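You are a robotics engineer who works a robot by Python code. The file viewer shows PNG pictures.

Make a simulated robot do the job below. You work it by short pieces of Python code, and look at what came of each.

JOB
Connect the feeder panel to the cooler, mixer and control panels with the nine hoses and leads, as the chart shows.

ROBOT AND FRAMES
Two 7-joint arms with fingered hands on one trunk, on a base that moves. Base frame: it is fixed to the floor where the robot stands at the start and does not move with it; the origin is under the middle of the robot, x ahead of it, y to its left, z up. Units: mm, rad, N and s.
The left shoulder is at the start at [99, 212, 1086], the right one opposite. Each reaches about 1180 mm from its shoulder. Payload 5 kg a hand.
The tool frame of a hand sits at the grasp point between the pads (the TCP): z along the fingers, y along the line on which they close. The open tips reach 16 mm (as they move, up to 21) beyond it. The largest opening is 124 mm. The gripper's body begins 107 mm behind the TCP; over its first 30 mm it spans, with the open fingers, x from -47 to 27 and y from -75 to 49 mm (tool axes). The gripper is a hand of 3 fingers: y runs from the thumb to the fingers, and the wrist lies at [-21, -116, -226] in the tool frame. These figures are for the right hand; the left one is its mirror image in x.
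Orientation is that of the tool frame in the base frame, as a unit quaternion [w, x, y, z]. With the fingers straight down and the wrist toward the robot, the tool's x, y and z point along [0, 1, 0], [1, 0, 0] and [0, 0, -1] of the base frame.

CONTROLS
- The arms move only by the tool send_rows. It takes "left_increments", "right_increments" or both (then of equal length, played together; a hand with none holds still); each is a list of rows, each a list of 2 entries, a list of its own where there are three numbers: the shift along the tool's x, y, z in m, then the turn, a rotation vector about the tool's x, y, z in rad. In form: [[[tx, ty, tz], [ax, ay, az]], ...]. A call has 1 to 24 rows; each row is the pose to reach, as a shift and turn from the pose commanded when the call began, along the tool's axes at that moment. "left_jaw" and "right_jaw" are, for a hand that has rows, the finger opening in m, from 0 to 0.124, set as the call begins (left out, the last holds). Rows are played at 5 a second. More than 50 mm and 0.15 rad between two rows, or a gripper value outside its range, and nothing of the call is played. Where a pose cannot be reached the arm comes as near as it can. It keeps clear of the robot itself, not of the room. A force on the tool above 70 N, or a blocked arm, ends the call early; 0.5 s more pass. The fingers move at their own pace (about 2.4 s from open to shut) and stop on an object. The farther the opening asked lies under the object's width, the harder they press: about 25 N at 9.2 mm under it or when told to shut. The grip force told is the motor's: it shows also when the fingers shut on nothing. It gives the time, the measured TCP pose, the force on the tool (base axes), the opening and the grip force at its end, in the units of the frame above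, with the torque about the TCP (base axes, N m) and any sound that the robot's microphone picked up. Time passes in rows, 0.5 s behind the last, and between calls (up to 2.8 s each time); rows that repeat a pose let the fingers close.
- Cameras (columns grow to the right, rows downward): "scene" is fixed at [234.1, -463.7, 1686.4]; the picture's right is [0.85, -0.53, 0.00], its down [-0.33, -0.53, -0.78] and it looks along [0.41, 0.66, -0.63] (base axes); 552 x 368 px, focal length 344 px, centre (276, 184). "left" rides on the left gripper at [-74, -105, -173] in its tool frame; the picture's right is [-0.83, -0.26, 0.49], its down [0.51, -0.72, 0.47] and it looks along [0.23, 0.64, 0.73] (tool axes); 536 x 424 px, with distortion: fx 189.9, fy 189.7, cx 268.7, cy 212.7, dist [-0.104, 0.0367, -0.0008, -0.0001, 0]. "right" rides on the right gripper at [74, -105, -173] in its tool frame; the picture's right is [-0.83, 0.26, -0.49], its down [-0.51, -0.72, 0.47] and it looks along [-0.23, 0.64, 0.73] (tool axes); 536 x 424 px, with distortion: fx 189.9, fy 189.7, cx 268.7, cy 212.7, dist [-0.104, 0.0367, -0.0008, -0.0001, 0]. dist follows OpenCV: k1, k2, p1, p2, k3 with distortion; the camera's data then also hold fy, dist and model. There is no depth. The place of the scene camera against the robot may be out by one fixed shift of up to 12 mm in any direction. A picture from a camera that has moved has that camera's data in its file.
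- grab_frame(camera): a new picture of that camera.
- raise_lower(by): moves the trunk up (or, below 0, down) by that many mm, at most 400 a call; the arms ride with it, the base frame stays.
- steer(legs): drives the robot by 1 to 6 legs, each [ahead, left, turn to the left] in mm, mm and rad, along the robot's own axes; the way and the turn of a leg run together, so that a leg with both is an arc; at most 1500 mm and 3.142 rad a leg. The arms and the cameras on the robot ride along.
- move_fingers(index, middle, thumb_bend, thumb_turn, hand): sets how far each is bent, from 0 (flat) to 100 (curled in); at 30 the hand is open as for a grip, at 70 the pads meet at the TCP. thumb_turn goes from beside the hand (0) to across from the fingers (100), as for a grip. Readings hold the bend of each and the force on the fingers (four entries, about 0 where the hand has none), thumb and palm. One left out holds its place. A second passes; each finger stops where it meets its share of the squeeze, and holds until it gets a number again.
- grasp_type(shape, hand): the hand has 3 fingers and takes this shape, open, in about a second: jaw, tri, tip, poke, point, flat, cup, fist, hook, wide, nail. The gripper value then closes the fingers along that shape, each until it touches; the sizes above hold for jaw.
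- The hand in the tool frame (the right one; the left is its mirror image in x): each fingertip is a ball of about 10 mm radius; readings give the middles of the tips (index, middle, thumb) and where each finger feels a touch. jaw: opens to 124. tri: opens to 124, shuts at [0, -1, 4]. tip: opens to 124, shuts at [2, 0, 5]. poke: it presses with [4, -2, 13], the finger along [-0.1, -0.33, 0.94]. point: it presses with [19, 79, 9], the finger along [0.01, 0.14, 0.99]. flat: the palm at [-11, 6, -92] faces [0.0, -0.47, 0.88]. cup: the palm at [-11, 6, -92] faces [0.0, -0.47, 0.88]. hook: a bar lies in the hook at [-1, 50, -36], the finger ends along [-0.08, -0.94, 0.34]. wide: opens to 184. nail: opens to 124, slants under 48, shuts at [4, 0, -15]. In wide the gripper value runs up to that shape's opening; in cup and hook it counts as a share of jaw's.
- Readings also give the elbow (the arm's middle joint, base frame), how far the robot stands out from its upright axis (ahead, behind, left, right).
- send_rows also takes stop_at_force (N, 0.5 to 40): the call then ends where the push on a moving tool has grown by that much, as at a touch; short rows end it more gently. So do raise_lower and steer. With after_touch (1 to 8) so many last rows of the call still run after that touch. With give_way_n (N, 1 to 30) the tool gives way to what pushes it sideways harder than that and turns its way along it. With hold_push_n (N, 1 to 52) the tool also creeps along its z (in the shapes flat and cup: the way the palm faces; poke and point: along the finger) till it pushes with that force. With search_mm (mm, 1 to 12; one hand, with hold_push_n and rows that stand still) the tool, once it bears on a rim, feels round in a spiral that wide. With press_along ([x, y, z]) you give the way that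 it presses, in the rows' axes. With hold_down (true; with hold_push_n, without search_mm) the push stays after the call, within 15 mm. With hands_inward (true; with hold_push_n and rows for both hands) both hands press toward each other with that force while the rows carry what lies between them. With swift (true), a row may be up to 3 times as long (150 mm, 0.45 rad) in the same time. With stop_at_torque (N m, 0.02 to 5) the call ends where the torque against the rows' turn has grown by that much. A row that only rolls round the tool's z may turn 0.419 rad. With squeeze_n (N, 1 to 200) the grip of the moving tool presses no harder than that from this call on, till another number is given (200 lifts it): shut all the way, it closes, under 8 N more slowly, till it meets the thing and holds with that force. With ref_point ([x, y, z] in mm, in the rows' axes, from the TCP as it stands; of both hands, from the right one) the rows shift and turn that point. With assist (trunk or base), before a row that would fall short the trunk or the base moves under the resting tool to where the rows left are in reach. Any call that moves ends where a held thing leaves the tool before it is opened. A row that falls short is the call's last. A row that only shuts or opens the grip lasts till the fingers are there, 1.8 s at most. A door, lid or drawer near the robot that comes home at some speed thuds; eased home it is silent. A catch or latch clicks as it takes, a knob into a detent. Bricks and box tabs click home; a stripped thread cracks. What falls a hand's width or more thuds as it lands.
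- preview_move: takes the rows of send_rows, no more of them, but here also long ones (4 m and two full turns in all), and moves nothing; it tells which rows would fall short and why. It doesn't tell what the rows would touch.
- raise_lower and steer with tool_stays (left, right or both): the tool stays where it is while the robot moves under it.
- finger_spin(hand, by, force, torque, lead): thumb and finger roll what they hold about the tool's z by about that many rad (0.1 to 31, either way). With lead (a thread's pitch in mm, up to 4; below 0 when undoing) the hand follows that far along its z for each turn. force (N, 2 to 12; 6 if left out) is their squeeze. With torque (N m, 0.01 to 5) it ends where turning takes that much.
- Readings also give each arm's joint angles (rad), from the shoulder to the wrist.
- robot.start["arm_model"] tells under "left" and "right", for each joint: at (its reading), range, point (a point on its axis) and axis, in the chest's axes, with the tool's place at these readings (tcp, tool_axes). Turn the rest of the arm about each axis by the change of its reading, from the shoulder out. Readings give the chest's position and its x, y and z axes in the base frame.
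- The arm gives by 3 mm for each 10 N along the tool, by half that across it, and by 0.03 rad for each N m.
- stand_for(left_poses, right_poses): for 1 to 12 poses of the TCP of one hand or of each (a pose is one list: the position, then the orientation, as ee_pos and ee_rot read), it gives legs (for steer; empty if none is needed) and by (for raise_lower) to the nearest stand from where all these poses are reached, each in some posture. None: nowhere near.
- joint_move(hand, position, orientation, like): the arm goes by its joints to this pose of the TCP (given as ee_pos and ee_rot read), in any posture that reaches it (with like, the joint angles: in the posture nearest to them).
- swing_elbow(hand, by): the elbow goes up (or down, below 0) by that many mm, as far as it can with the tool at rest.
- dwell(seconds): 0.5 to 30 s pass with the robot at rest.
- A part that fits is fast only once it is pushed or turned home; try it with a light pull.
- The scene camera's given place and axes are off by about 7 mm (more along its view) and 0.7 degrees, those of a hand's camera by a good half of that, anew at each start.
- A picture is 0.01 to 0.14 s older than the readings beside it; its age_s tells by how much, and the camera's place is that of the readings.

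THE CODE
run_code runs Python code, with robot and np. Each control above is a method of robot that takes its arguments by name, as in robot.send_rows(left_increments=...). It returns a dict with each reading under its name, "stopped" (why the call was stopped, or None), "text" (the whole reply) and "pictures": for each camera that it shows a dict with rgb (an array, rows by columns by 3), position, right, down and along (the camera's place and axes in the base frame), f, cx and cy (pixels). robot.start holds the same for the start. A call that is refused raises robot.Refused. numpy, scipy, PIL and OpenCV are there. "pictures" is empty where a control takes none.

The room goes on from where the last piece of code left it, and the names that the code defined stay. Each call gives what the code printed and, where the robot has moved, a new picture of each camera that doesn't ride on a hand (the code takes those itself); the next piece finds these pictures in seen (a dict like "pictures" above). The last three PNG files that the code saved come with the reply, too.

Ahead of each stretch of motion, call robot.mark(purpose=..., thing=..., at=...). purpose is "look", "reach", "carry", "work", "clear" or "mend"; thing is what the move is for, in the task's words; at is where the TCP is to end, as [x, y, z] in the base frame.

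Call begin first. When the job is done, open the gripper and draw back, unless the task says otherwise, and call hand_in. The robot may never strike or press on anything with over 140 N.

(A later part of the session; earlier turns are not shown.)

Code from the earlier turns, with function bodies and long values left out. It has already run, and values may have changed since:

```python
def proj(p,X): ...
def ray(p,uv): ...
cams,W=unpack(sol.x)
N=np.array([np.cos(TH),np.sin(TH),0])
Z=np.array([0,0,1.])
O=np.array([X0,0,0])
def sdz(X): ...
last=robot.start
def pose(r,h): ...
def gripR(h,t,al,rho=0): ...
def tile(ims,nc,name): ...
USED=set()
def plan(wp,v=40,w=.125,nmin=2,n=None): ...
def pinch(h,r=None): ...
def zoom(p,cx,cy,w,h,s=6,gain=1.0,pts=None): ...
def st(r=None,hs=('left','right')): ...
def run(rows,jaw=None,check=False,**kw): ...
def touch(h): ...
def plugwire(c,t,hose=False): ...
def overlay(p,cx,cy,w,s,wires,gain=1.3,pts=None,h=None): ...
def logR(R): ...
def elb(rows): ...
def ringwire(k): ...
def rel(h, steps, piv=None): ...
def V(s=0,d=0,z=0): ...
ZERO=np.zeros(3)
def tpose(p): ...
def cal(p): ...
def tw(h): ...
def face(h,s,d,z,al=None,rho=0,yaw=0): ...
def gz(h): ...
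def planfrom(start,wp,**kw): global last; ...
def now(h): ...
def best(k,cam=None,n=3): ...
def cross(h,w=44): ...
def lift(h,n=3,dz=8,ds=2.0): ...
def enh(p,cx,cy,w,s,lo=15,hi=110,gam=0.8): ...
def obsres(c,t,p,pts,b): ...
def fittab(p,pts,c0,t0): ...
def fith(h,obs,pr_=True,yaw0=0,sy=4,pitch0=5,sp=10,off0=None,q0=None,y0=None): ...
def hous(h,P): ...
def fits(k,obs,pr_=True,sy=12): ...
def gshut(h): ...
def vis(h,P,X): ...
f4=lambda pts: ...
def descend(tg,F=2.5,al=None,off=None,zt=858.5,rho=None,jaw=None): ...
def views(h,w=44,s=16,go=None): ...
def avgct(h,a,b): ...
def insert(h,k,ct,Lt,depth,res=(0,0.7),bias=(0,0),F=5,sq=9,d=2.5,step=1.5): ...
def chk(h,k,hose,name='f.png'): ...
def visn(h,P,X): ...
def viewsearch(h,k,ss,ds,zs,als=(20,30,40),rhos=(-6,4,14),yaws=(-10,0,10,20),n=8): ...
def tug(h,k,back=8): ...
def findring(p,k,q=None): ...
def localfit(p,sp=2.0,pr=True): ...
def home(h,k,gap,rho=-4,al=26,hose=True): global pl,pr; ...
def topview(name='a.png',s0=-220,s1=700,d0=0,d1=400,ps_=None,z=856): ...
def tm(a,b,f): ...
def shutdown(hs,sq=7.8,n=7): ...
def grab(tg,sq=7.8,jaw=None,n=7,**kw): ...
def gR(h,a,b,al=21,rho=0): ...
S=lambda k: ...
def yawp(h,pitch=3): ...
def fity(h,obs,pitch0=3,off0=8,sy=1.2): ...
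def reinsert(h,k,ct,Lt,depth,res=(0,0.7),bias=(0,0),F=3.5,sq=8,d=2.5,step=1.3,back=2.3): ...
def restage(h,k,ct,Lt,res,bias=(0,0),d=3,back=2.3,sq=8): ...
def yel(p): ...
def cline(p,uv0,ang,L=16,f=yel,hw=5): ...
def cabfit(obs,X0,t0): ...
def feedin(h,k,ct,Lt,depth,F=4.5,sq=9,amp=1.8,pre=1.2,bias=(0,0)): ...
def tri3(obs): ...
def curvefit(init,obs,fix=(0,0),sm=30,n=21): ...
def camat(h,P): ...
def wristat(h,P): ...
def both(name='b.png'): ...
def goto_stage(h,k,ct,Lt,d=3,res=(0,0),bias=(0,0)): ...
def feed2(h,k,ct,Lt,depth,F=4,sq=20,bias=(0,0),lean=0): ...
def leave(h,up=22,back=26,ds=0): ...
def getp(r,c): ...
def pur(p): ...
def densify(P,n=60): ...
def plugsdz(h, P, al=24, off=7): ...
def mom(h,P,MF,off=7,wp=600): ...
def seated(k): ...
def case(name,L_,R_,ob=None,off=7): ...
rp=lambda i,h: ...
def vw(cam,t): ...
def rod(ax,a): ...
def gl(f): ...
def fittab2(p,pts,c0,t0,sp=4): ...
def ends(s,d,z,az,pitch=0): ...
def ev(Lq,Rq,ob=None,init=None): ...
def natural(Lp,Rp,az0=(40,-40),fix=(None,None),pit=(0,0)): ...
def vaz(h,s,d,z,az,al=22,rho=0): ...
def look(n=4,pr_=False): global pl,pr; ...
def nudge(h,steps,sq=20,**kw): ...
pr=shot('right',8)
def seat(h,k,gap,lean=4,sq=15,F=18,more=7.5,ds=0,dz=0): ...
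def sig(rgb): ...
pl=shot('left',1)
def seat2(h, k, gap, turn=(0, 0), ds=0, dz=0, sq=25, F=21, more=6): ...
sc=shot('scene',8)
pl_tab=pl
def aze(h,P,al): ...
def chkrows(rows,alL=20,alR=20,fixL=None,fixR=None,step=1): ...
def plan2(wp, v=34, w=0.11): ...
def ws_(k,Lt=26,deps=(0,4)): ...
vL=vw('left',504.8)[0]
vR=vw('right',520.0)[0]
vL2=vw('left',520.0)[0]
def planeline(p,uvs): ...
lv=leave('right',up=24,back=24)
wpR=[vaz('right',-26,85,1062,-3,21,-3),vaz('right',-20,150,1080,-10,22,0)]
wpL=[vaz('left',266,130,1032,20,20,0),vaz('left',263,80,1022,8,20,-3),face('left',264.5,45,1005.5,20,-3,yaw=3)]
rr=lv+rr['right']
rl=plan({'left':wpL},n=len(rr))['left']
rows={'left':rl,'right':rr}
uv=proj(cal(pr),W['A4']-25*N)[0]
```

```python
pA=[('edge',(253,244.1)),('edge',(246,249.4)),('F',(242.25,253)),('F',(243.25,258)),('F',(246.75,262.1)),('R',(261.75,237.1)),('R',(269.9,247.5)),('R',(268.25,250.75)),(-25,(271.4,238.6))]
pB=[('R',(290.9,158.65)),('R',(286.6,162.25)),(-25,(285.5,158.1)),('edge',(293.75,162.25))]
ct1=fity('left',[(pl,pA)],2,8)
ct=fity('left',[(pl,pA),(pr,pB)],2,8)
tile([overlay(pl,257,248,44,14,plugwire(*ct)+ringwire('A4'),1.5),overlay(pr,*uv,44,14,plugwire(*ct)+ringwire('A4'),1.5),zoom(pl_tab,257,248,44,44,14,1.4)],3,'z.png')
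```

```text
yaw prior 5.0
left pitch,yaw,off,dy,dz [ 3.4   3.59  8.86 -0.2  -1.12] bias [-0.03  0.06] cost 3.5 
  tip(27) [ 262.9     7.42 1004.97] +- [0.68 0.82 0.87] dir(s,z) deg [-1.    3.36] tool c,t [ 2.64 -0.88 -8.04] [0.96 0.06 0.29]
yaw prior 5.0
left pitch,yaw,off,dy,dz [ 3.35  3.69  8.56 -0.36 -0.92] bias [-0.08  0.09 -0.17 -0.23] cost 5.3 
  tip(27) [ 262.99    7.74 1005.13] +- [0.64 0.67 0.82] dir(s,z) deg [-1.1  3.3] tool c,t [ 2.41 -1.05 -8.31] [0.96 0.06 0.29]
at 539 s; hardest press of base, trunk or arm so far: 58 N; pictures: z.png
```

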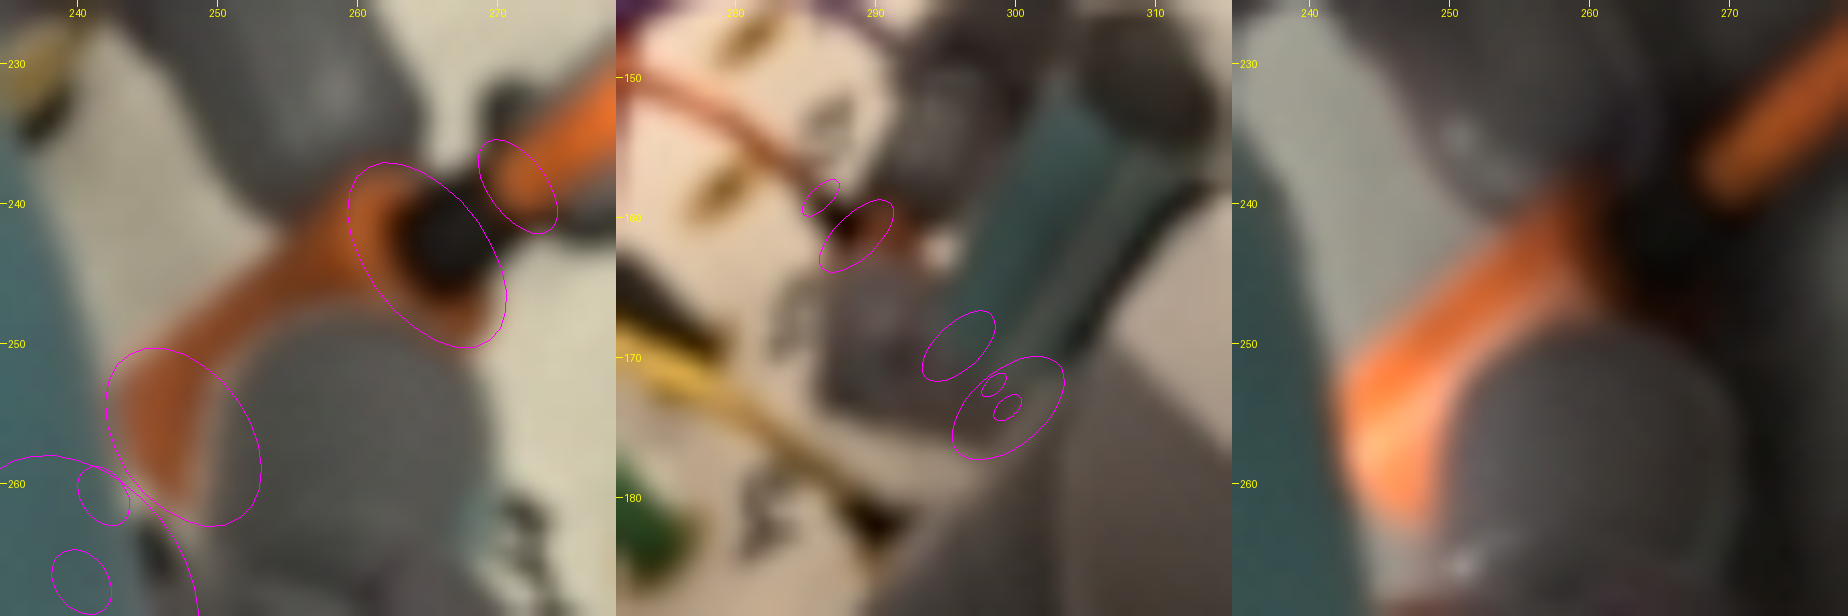

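```python
NMAX=2
goto_stage('left','A4',ct,26,3.5,res=(1.5,2.5));touch('left');plS=pl
tz=np.mean([t[2] for t in last['left_touch'] if t is not None])
if tz<-9.8: r=feed2('left','A4',now('left'),26,6.5,F=4,sq=18)
tile([overlay(plS,257,248,44,14,[],1.5),overlay(pl,257,248,44,14,plugwire(*now('left'))+ringwire('A4'),1.5),overlay(pl,257,248,44,14,ws_('A4'),1.5)],3,'z.png')
```

```text
left shift [ 3.4 -5.2 -2.7] turn 2.7
t 540.1 stopped: None
left pinch [ 265.2   38.  1003.6] F(s,d,z) [-1.1 -0.3  0.1] gap 7.2 grip 8.0 tips [-6.0, 12.5, -14.4] [-2.9, -15.4, -16.0] ff [7.1, 0.0, 0.0, 0.1, 7.3, 0.0] elbow [ 584.  450. 1085.] q [1.681, 0.389, -0.887, 1.241, 1.292, -1.302, -0.953]
left 9 sockets; pinch pic [ 265.2   38.1 1004.7] read [ 265.2   38.  1003.6]
right 5 sockets; pinch pic [ -16.   149.2 1078.8] read [ -16.6  150.5 1079.2]
tip [ 266.6    3.4 1001.6] socket [ 266.4    0.  1002.3] [1.7 2.4]
['left_touch: [[-5.7, 5.6, -12.0], -, [-3.9, -8.7, -13.5]]']
tip [ 266.6    3.4 1001.6] shift [-0.2  0.   0.8]
housing [ 323.   25. 1178.]
>> stopped in row 8 (left hand): the force on the tool changed by as much as was asked; the commanded pose now lies on the row's line, as far along as the tool got
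t 542.4 stopped: stopped in row 8 (left hand): the force on the tool changed by as much as was asked; the commanded pose now lies on the row's line, as far along as the tool got
left pinch [ 264.1   31.2 1007.3] F(s,d,z) [-1.   0.2 -0.3] gap 7.2 grip 15.4 tips [-6.0, 12.5, -14.4] [-2.9, -15.4, -16.0] ff [14.1, 0.1, 0.0, 0.0, 12.8, 0.1] elbow [ 580.  450. 1086.] q [1.689, 0.375, -0.885, 1.21, 1.293, -1.3, -0.97]
['left_touch: [[-0.4, 6.2, -7.6], -, [-2.4, -9.3, -8.6]]']
[[257.4, 24.2, 1001.1], [272.6, 28.0, 1002.2]]
left 8 sockets; pinch pic [ 264.5   30.7 1005.9] read [ 264.1   31.2 1007.3]
right 5 sockets; pinch pic [ -16.1  149.1 1078.5] read [ -16.7  150.5 1079. ]
tip if unslipped [ 266.    -4.  1002.8]
at 542 s; hardest press of base, trunk or arm so far: 58 N; pictures: scene, z.png
```

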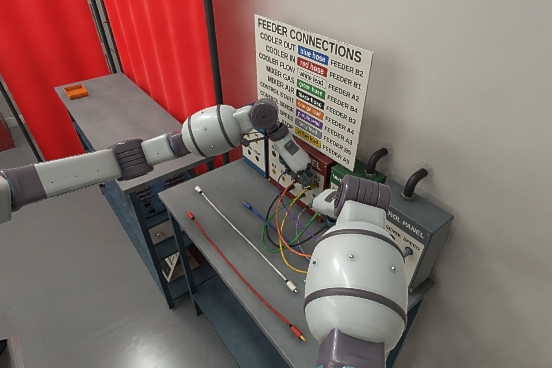

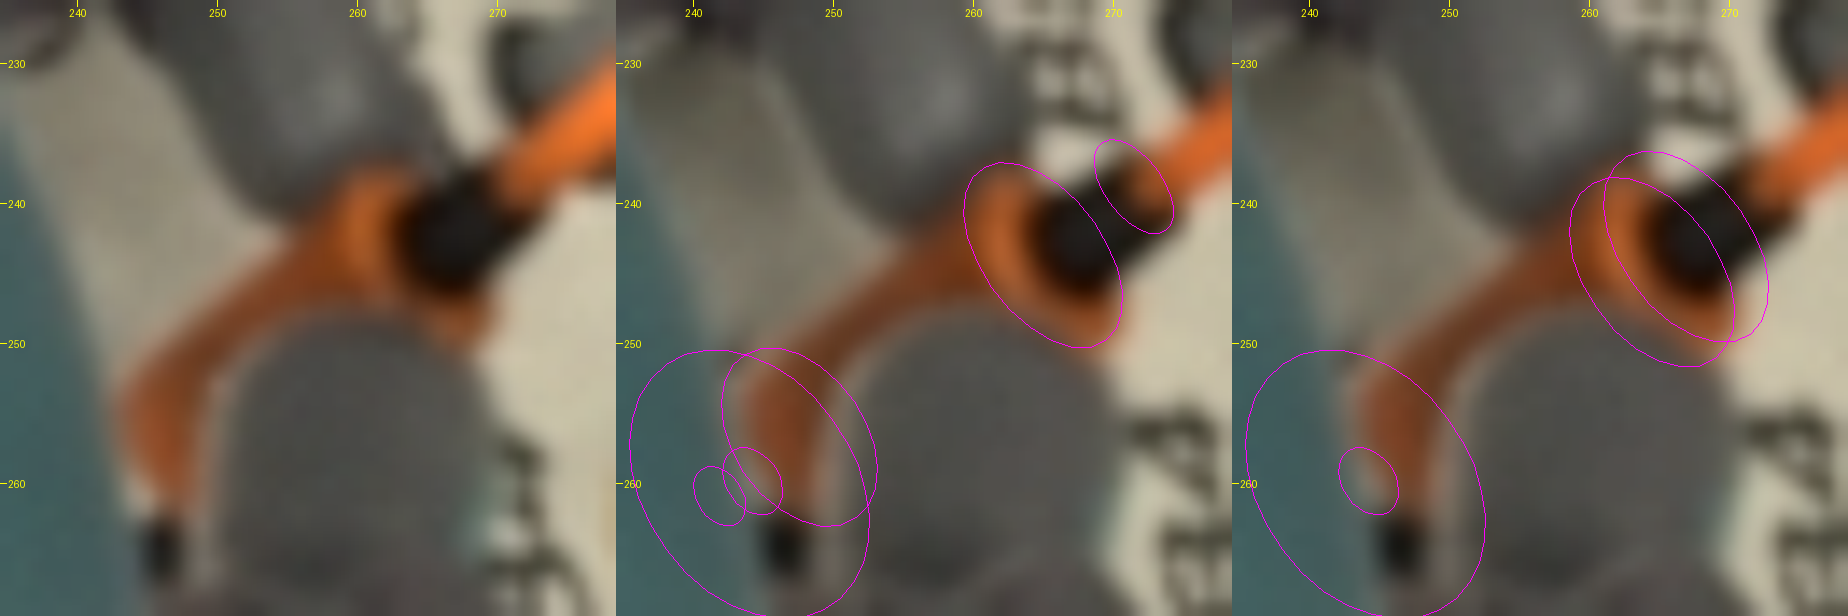

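```python
ok=seat('left','A4',8,lean=3,sq=25,F=20,more=6.5,ds=.3,dz=-.5);print(ok)
def tug(h,k,extra_=4.2):
    robot.mark(purpose='work',thing=f'check plug in {k} by a light pull',at=list((pose(last,h)[0]-N*3).round(1)))
    F0=-np.array(last[h+'_wrist_force'])@N;b=0.36*max(F0,0)+extra_
    r=run({h:rel(h,[(V(0,b*.5,0),ZERO),(V(0,b*.85,0),ZERO),(V(0,b,0),ZERO)])});st(hs=[h]);return r
if ok: tug('left','A4');touch('left')
look(3)
tile([overlay(pl,257,248,44,14,ws_('A4',deps=(4,11)),1.5),overlay(pr,*uv,44,14,ws_('A4',deps=(4,11)),1.5)],2,'z.png')
```

```text
t 544.7 stopped: None
left pinch [ 264.5   23.9 1006.1] F(s,d,z) [ 0.2 18.7  0. ] gap 7.2 grip 24.8 tips [-5.4, 11.7, -15.0] [-5.5, -15.9, -15.9] ff [23.4, 4.6, 0.0, 0.0, 25.5, 0.0] elbow [ 578.  448. 1086.] q [1.686, 0.372, -0.881, 1.203, 1.276, -1.264, -1.007]
['left_touch: [[-0.9, 5.2, -6.9], [25.0, 30.4, -34.1], [-3.5, -9.3, -7.4]]']
[-0.21 -0.12 -0.16] [[258.2, 15.8, 999.6], [232.7, -0.2, 1033.3], [272.4, 19.7, 999.8]]
False
left 10 sockets; pinch pic [ 264.5   23.2 1006.6] read [ 264.5   23.9 1006.1]
right 5 sockets; pinch pic [ -15.7  152.2 1080.5] read [ -16.7  153.2 1081.2]
at 545 s; hardest press of base, trunk or arm so far: 58 N; pictures: scene, z.png
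```

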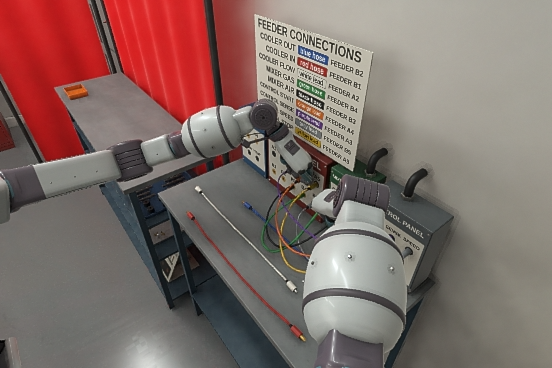

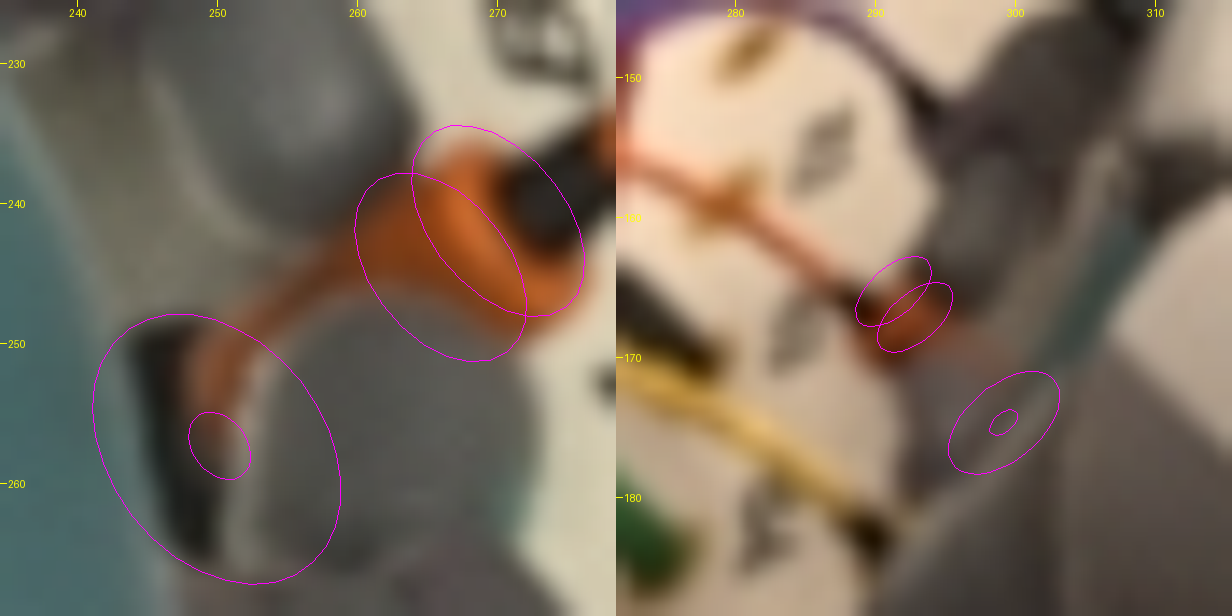

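```python
NMAX=10;look(10);NMAX=3
tile([zoom(pl,262,248,44,44,22,1.7),zoom(pr,292,168,28,28,34,1.7)],2,'z.png')
```

```text
left 10 sockets; pinch pic [ 264.5   23.2 1006.6] read [ 264.5   23.9 1006.1]
right 5 sockets; pinch pic [ -15.7  152.2 1080.5] read [ -16.7  153.2 1081.2]
at 545 s; hardest press of base, trunk or arm so far: 58 N; pictures: z.png
```

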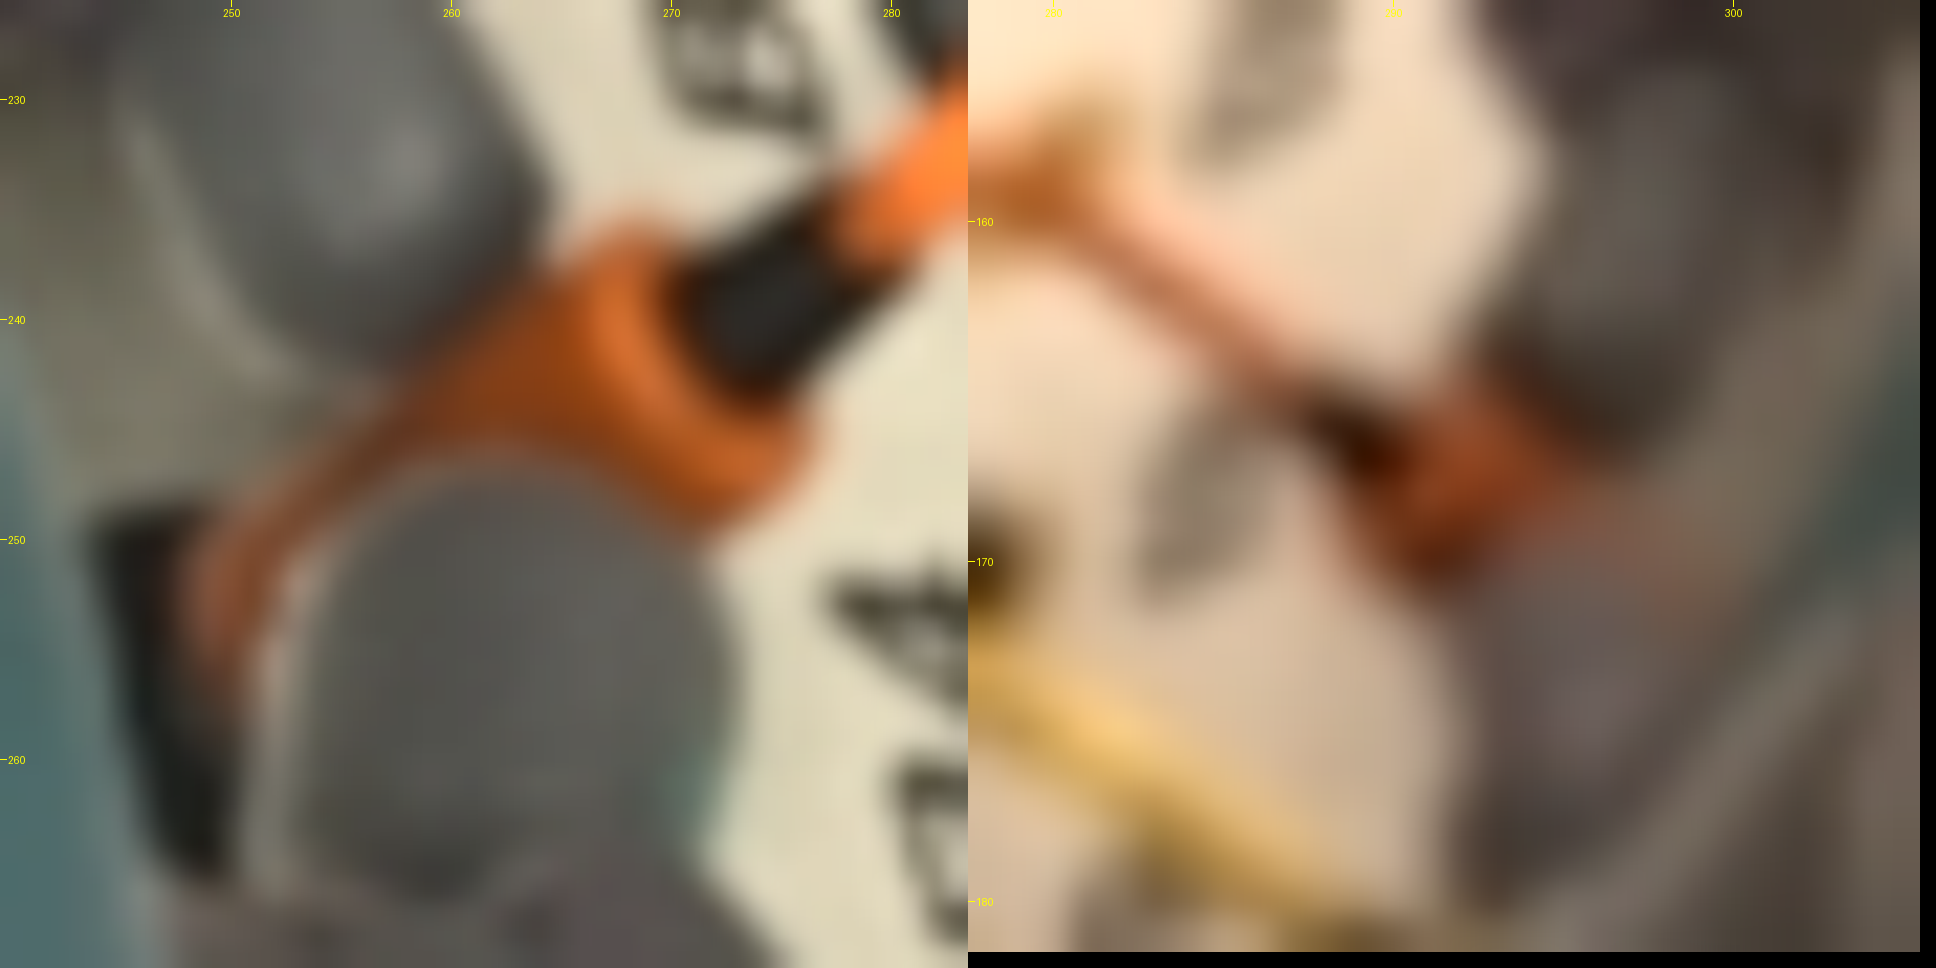

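```python
pA=[('edge',(265.4,237.3)),('edge',(254,245.7)),('edge',(273.1,249.4)),('F',(247.3,252.3)),('F',(248.6,257.3)),('R',(268.6,235.1)),('R',(277.1,245.3)),(-25,(279.1,235.9))]
pB=[('R',(292.3,164.3)),('R',(288,168.5)),('edge',(290.5,171.3)),(-25,(286.7,164.8))]
ct=fity('left',[(pl,pA),(pr,pB)],3,2,sy=3);print(sdz(ct[0]+26*ct[1]))
cs=fits('A4',[(pl,pA),(pr,pB)])
tile([overlay(pl,262,248,44,22,plugwire(*ct)+ringwire('A4'),1.7),overlay(pr,292,168,28,34,plugwire(*ct)+ringwire('A4'),1.7)],2,'z.png')
```

```text
yaw prior -0.7
left pitch,yaw,off,dy,dz [ 9.98 -0.88  2.1  -0.45  0.03] bias [-0.1   0.03  0.06 -0.59] cost 5.5 
  tip(27) [ 268.02   -6.63 1005.34] +- [0.83 0.66 0.98] dir(s,z) deg [ 5.31 12.21] tool c,t [-4.71 -2.46 -7.62] [ 0.98 -0.02  0.17]
[ 267.93   -5.65 1005.12]
gap,yaw,pitch [ 4.68  3.99 10.42] mouth [0.11 0.15] bias [-0.28 -0.01  0.11 -0.59] cost 8.7 sd [0.61 1.01 1.3 ]
at 545 s; hardest press of base, trunk or arm so far: 58 N; pictures: z.png
```

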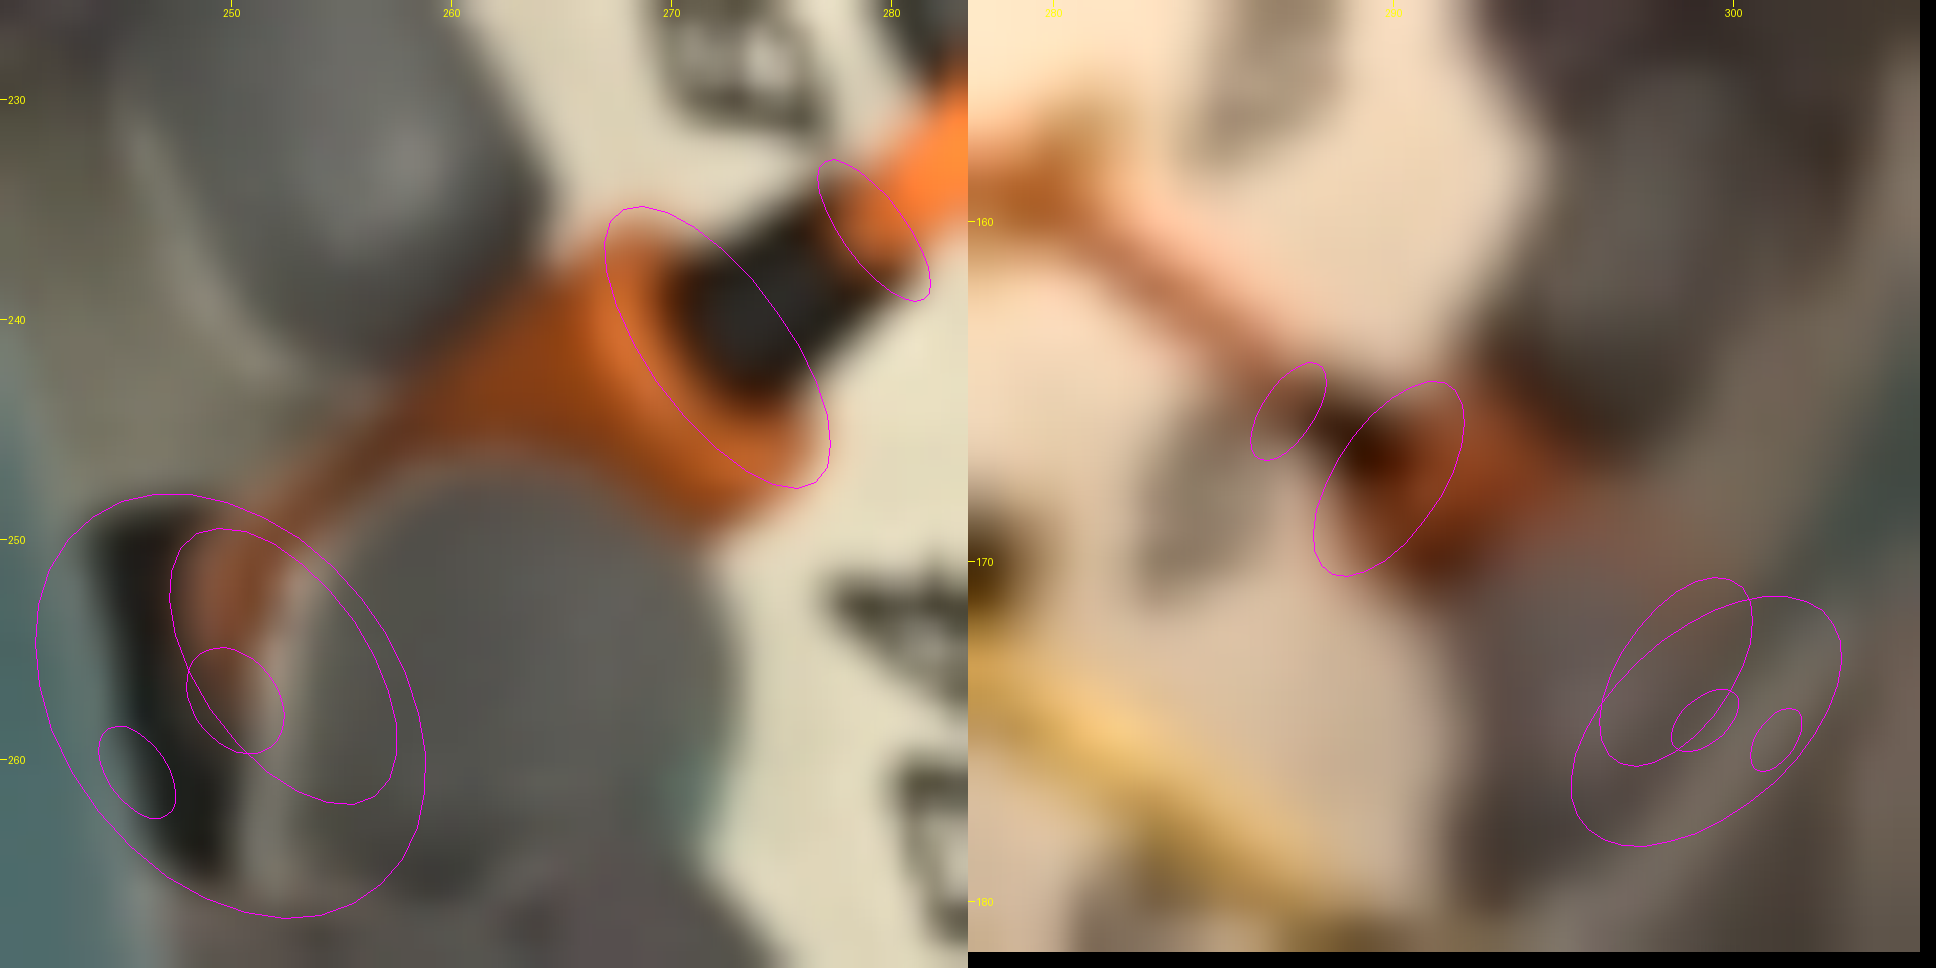

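```python
def regrip_rows(h,cs,al=22,rho=-6,off=8,dz=0.5):
    c,t=cs;x,R=tpose({'left':pl,'right':pr}[h]);F=np.array(last[h+'_wrist_force']);g0=x+R@gz(h)-0.3*F
    X=c-off*t+Z*dz;dl=sdz(X)-sdz(g0);dr=logR(gripR(h,t,al,rho)@R.T);piv=pose(last,h)[0]+R@gz(h);back=min(0.3*max(0,-F@N),dl[1]);print('shift',dl.round(1),'turn %.1f'%np.degrees(np.linalg.norm(dr)))
    steps=[(V(dl[0]*c_,back*a+(dl[1]-back)*b,dl[2]*c_),dr*c_) for a,b,c_ in ((.6,0,0),(1,0,0),(1,.3,.2),(1,.7,.6),(1,1,1))]
    return {h:rel(h,steps,piv)}
rows=regrip_rows('left',cs,al=21,rho=-7);print(hous('left',rows['left'][-1]))
robot.mark(purpose='mend',thing='orange plug in A4: grip it anew',at=list(rows['left'][-1][0].round(1)))
r=run(rows,jaw={'left':21});st(hs=['left']);touch('left')
NMAX=6;look(6);tile([zoom(pl,258,248,44,44,22,1.7),zoom(pr,292,168,28,28,34,1.7)],2,'z.png')
```

```text
shift [ 0.2 10.7 -9.1] turn 10.2
[ 307.18   64.89 1172.16]
t 546.2 stopped: None
left pinch [ 267.8   26.5 1001.8] F(s,d,z) [ 7.6  2.4 10.4] gap 26.2 grip 0.0 tips [-4.7, 20.2, -16.2] [-2.3, -23.9, -17.2] ff [12.5, 0.0, 0.0, 0.1, 2.4, 0.0] elbow [ 602.  461. 1070.] q [1.648, 0.424, -0.916, 1.351, 1.138, -1.183, -0.976]
['left_touch: [[-5.1, 52.9, -22.0], -, [-2.5, -53.9, -12.0]]']
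left 11 sockets; pinch pic [ 267.7   26.5 1003.2] read [ 267.8   26.5 1001.8]
right 4 sockets; pinch pic [ -15.2  150.7 1079.8] read [ -15.6  151.1 1080.7]
at 547 s; hardest press of base, trunk or arm so far: 58 N; pictures: scene, z.png
```

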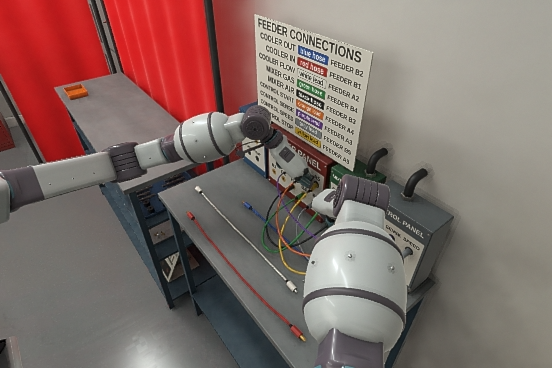

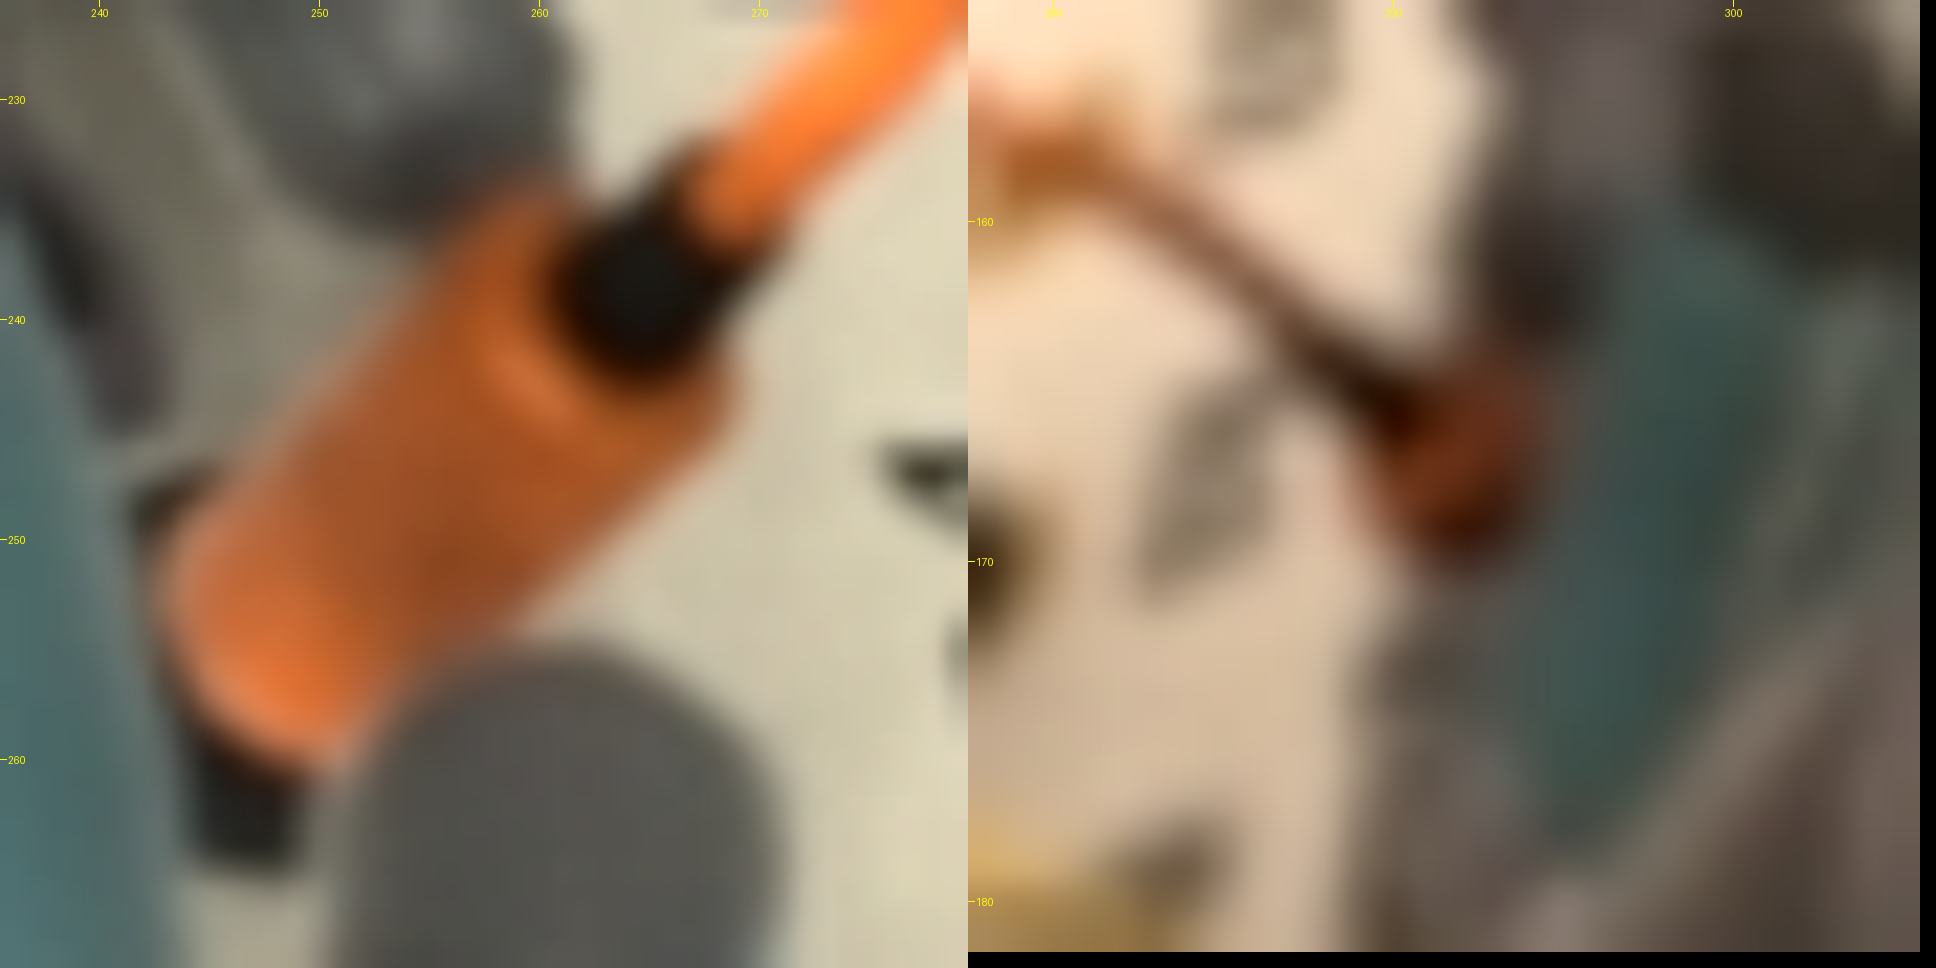

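```python
pA=[('edge',(253.7,239.1)),('edge',(247.3,246.2)),('edge',(265.5,248.2)),('edge',(260,253)),('F',(242.5,252.3)),('F',(244.6,257.3)),('F',(249.1,260.9)),('R',(260,233)),('R',(269.4,243.7)),(-25,(268.7,234.6))]
pB=[('R',(293.1,163.6)),('R',(288.6,167.3)),('edge',(291.4,170.3)),(-25,(287,162.9))]
cs=fits('A4',[(pl,pA),(pr,pB)]);print(sdz(cs[0]-8*cs[1]),tw('left'))
tile([overlay(pl,258,248,44,22,plugwire(*cs)+ringwire('A4'),1.7),overlay(pr,292,168,28,34,plugwire(*cs)+ringwire('A4'),1.7)],2,'z.png')
```

```text
gap,yaw,pitch [5.63 2.28 6.83] mouth [0.33 0.32] bias [-0.27  0.32  0.05 -0.72] cost 14.4 sd [0.76 0.88 1.07]
[265.63  28.4  999.26] [[ 212.79   25.14  999.71]
 [ 319.95   28.5  1003.85]]
at 547 s; hardest press of base, trunk or arm so far: 58 N; pictures: z.png
```

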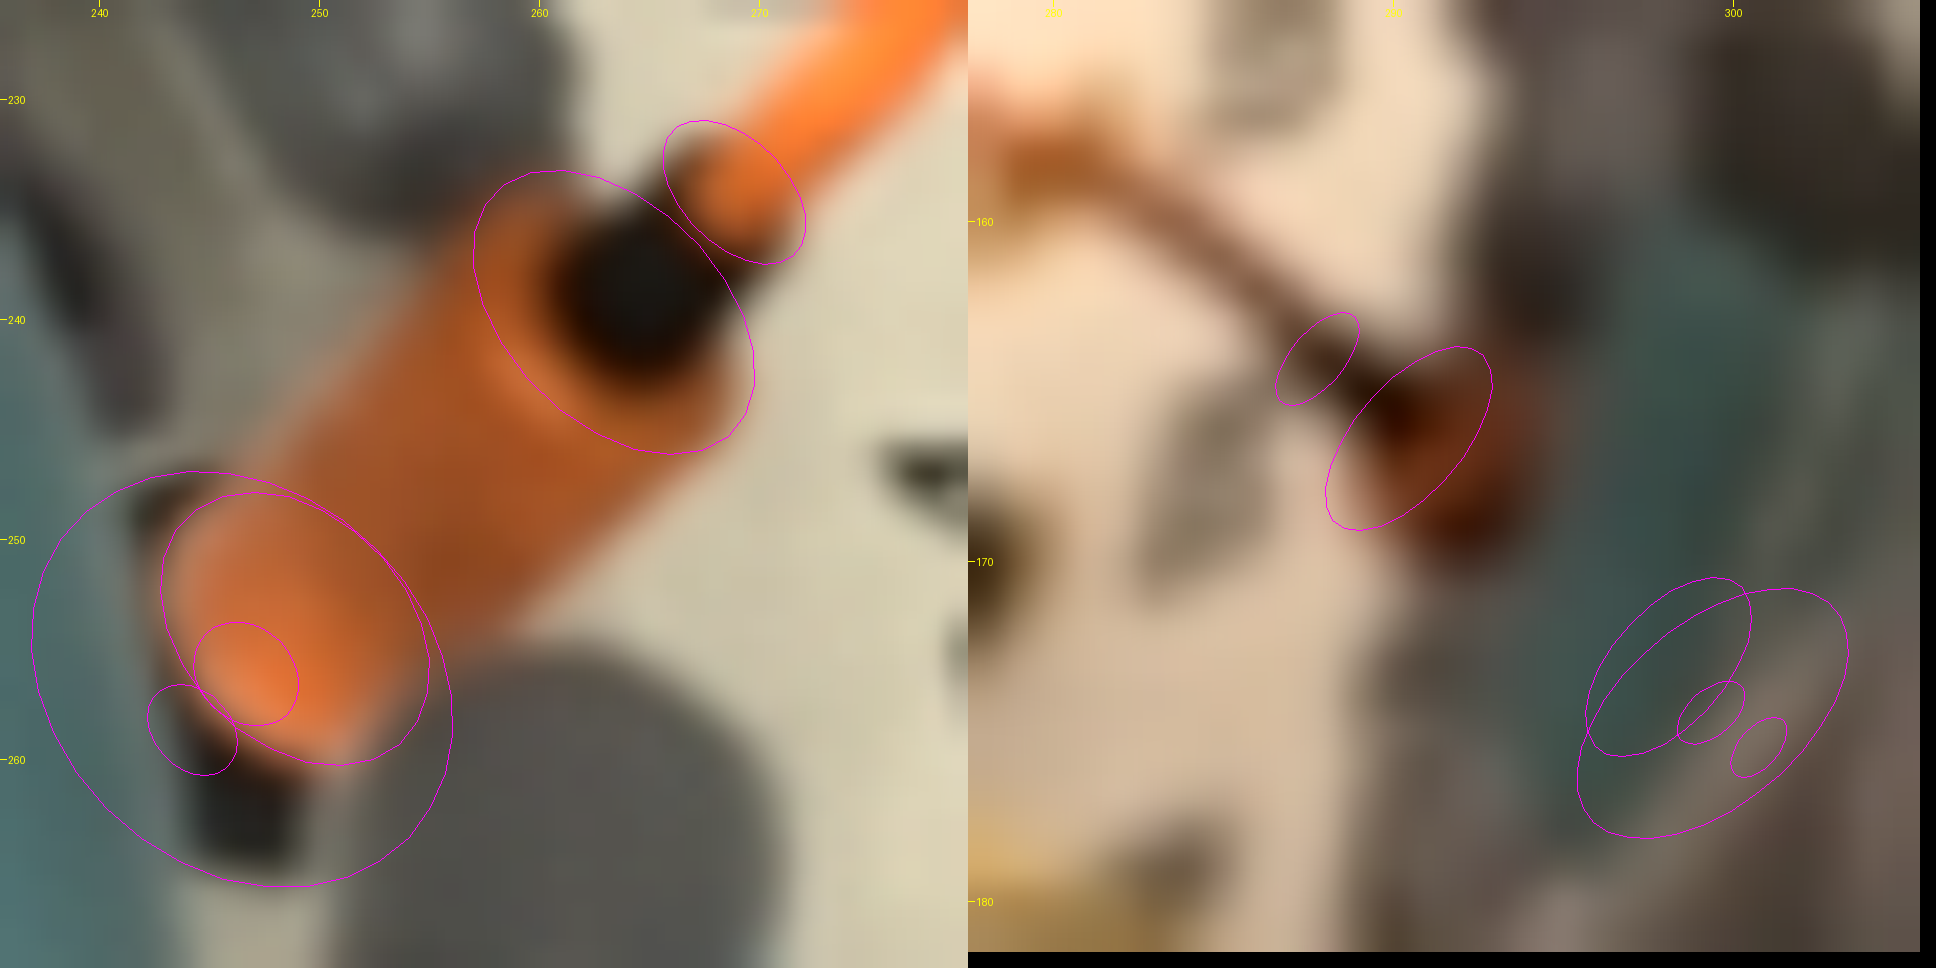

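```python
pv=pinch('left');dr=-N*np.radians(2)
rows={'left':rel('left',[(V(.4,1,1.5),dr*.5),(V(.6,2,2.2),dr),(V(.6,2,2.2),dr),(V(.6,2,2.2),dr),(V(.6,2,2.2),dr)],pv)}
print(sdz(O+rows['left'][-1][1][:,1]),sdz(O+pose(last,'left')[1][:,1]))
r=run(rows,jaw={'left':0},squeeze_n=16);st(hs=['left']);touch('left');print(tw('left').round(1))
look(6);tile([zoom(pl,258,248,44,44,22,1.7),zoom(pr,292,172,40,40,24,1.7)],2,'z.png')
```

```text
[-0.99 -0.1  -0.07] [-0.99 -0.1  -0.11]
t 548.1 stopped: None
left pinch [266.5  28.8 999.8] F(s,d,z) [ 1.5 -1.2  2.9] gap 9.3 grip 16.0 tips [-6.1, 11.5, -14.9] [-2.4, -16.6, -17.8] ff [15.8, 0.1, 0.0, 0.1, 13.4, 0.0] elbow [ 600.  466. 1068.] q [1.635, 0.429, -0.906, 1.36, 1.145, -1.168, -0.972]
['left_touch: [[-5.7, 5.1, -15.2], -, [-3.0, -9.5, -17.8]]']
[[ 259.    28.7  997.4]
 [ 273.3   29.2 1002.3]]
left 11 sockets; pinch pic [ 266.9   27.6 1000.1] read [266.5  28.8 999.8]
right 4 sockets; pinch pic [ -15.7  149.7 1079.2] read [ -15.1  150.5 1080.4]
at 548 s; hardest press of base, trunk or arm so far: 58 N; pictures: scene, z.png
```

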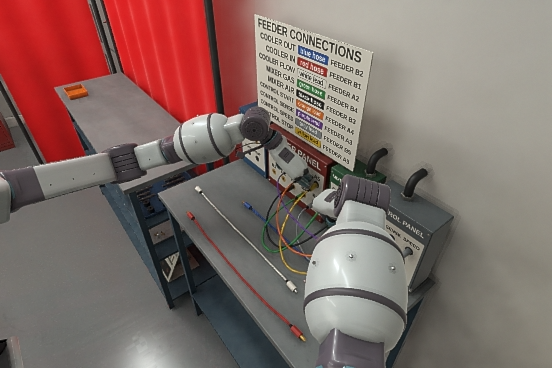

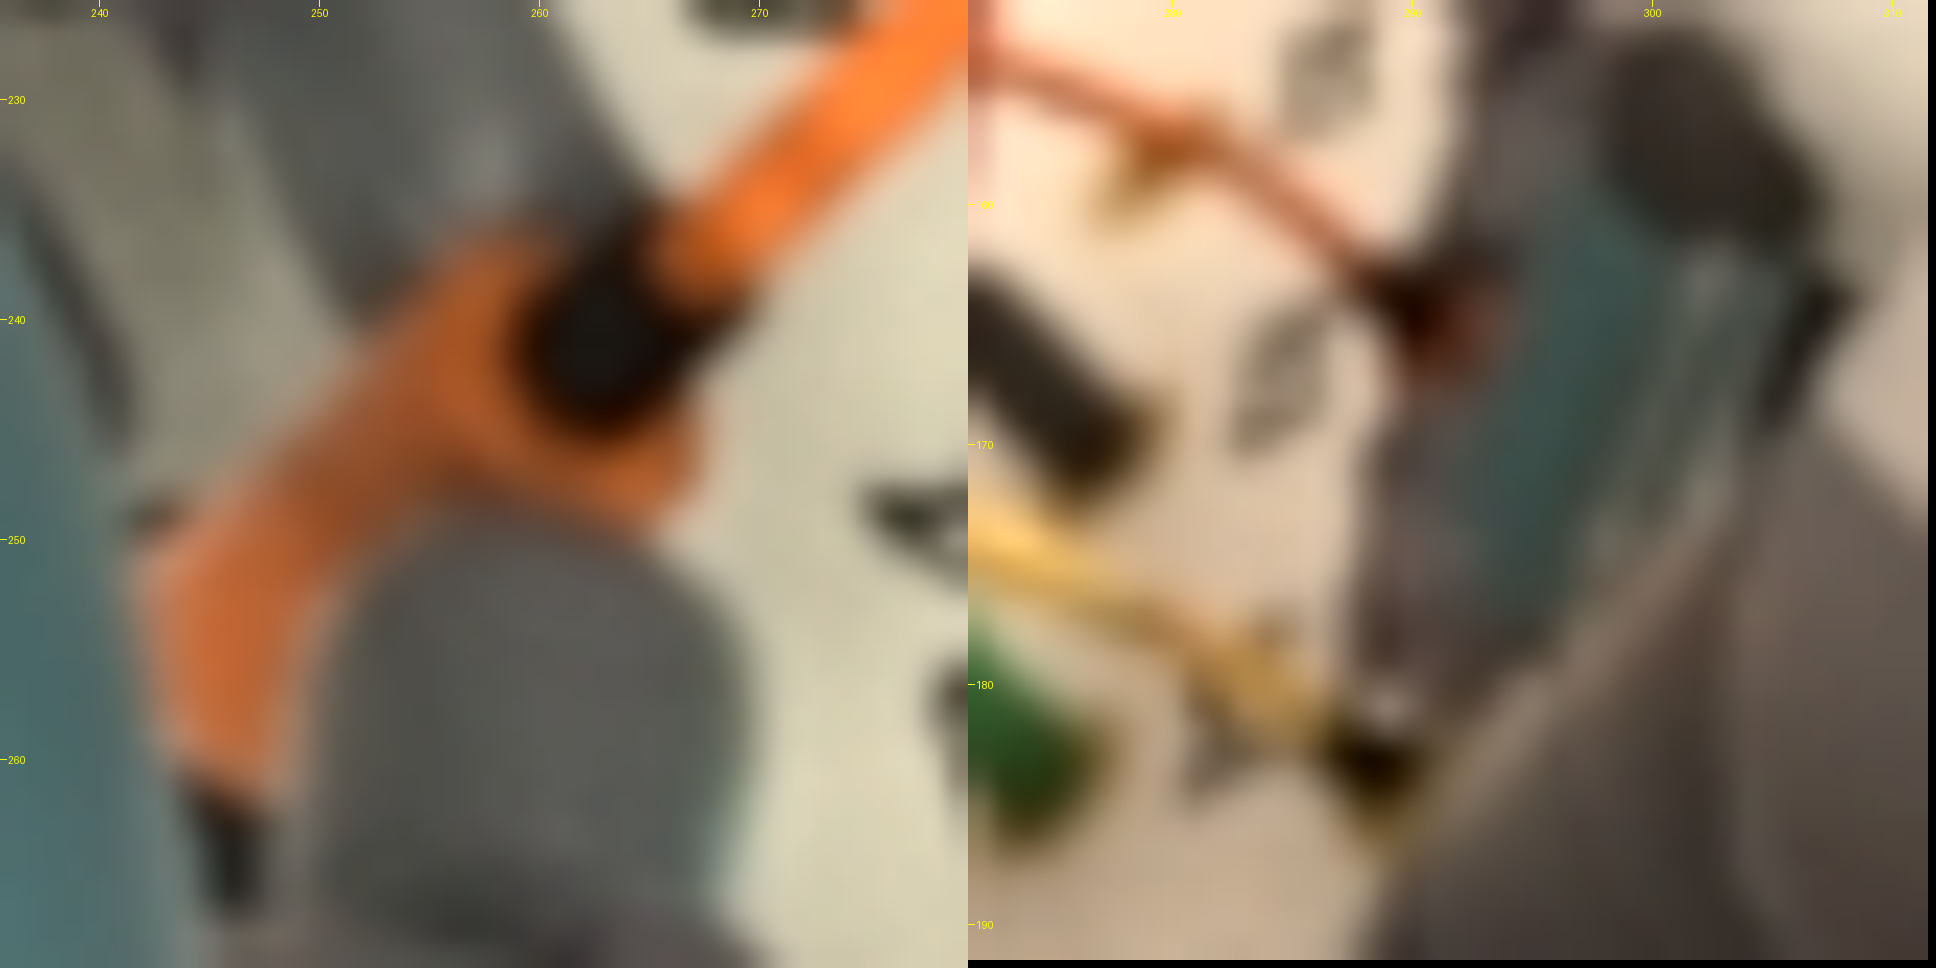

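```python
ok=seat2('left','A4',5.6,turn=(-1.5,-5),dz=.8,ds=.2,sq=25,F=22,more=6.5);print(ok)
if ok: tug('left','A4');touch('left')
look(4)
tile([overlay(pl,257,248,44,14,ws_('A4',deps=(4,11)),1.5),overlay(pr,*uv,44,14,ws_('A4',deps=(4,11)),1.5)],2,'z.png')
```

```text
>> heard: snap
t 550.1 stopped: None
left pinch [ 265.2   20.7 1003.3] F(s,d,z) [-1.  16.4 -0.6] gap 7.9 grip 25.1 tips [-5.2, 12.3, -14.1] [-3.5, -16.1, -18.3] ff [27.0, 1.8, 0.0, 0.1, 26.9, 0.1] elbow [ 583.  456. 1082.] q [1.676, 0.384, -0.899, 1.243, 1.227, -1.239, -1.042]
['left_touch: [[-6.5, 5.0, -14.9], [24.9, 29.6, -33.1], [-4.5, -8.7, -17.2]]']
[-0.18 -0.01 -0.1 ] [[258.4, 21.6, 1000.5], [232.5, -0.0, 1028.5], [271.8, 21.7, 1004.7]]
True
t 551.1 stopped: None
left pinch [ 269.1   23.6 1002.8] F(s,d,z) [ 0.4 -8.4  4.3] gap 6.9 grip 25.0 tips [-8.8, 11.8, -13.7] [-1.5, -15.4, -17.9] ff [22.8, 0.0, 0.0, 0.1, 21.6, 0.1] elbow [ 588.  455. 1079.] q [1.67, 0.394, -0.894, 1.262, 1.223, -1.243, -1.025]
['left_touch: [[-7.9, 5.2, -13.8], -, [-2.8, -8.7, -17.3]]']
left 10 sockets; pinch pic [ 268.6   22.6 1001.5] read [ 269.1   23.6 1002.8]
right 4 sockets; pinch pic [ -15.4  149.  1078.6] read [ -16.9  149.9 1079.4]
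at 551 s; hardest press of base, trunk or arm so far: 58 N; pictures: scene, z.png
```

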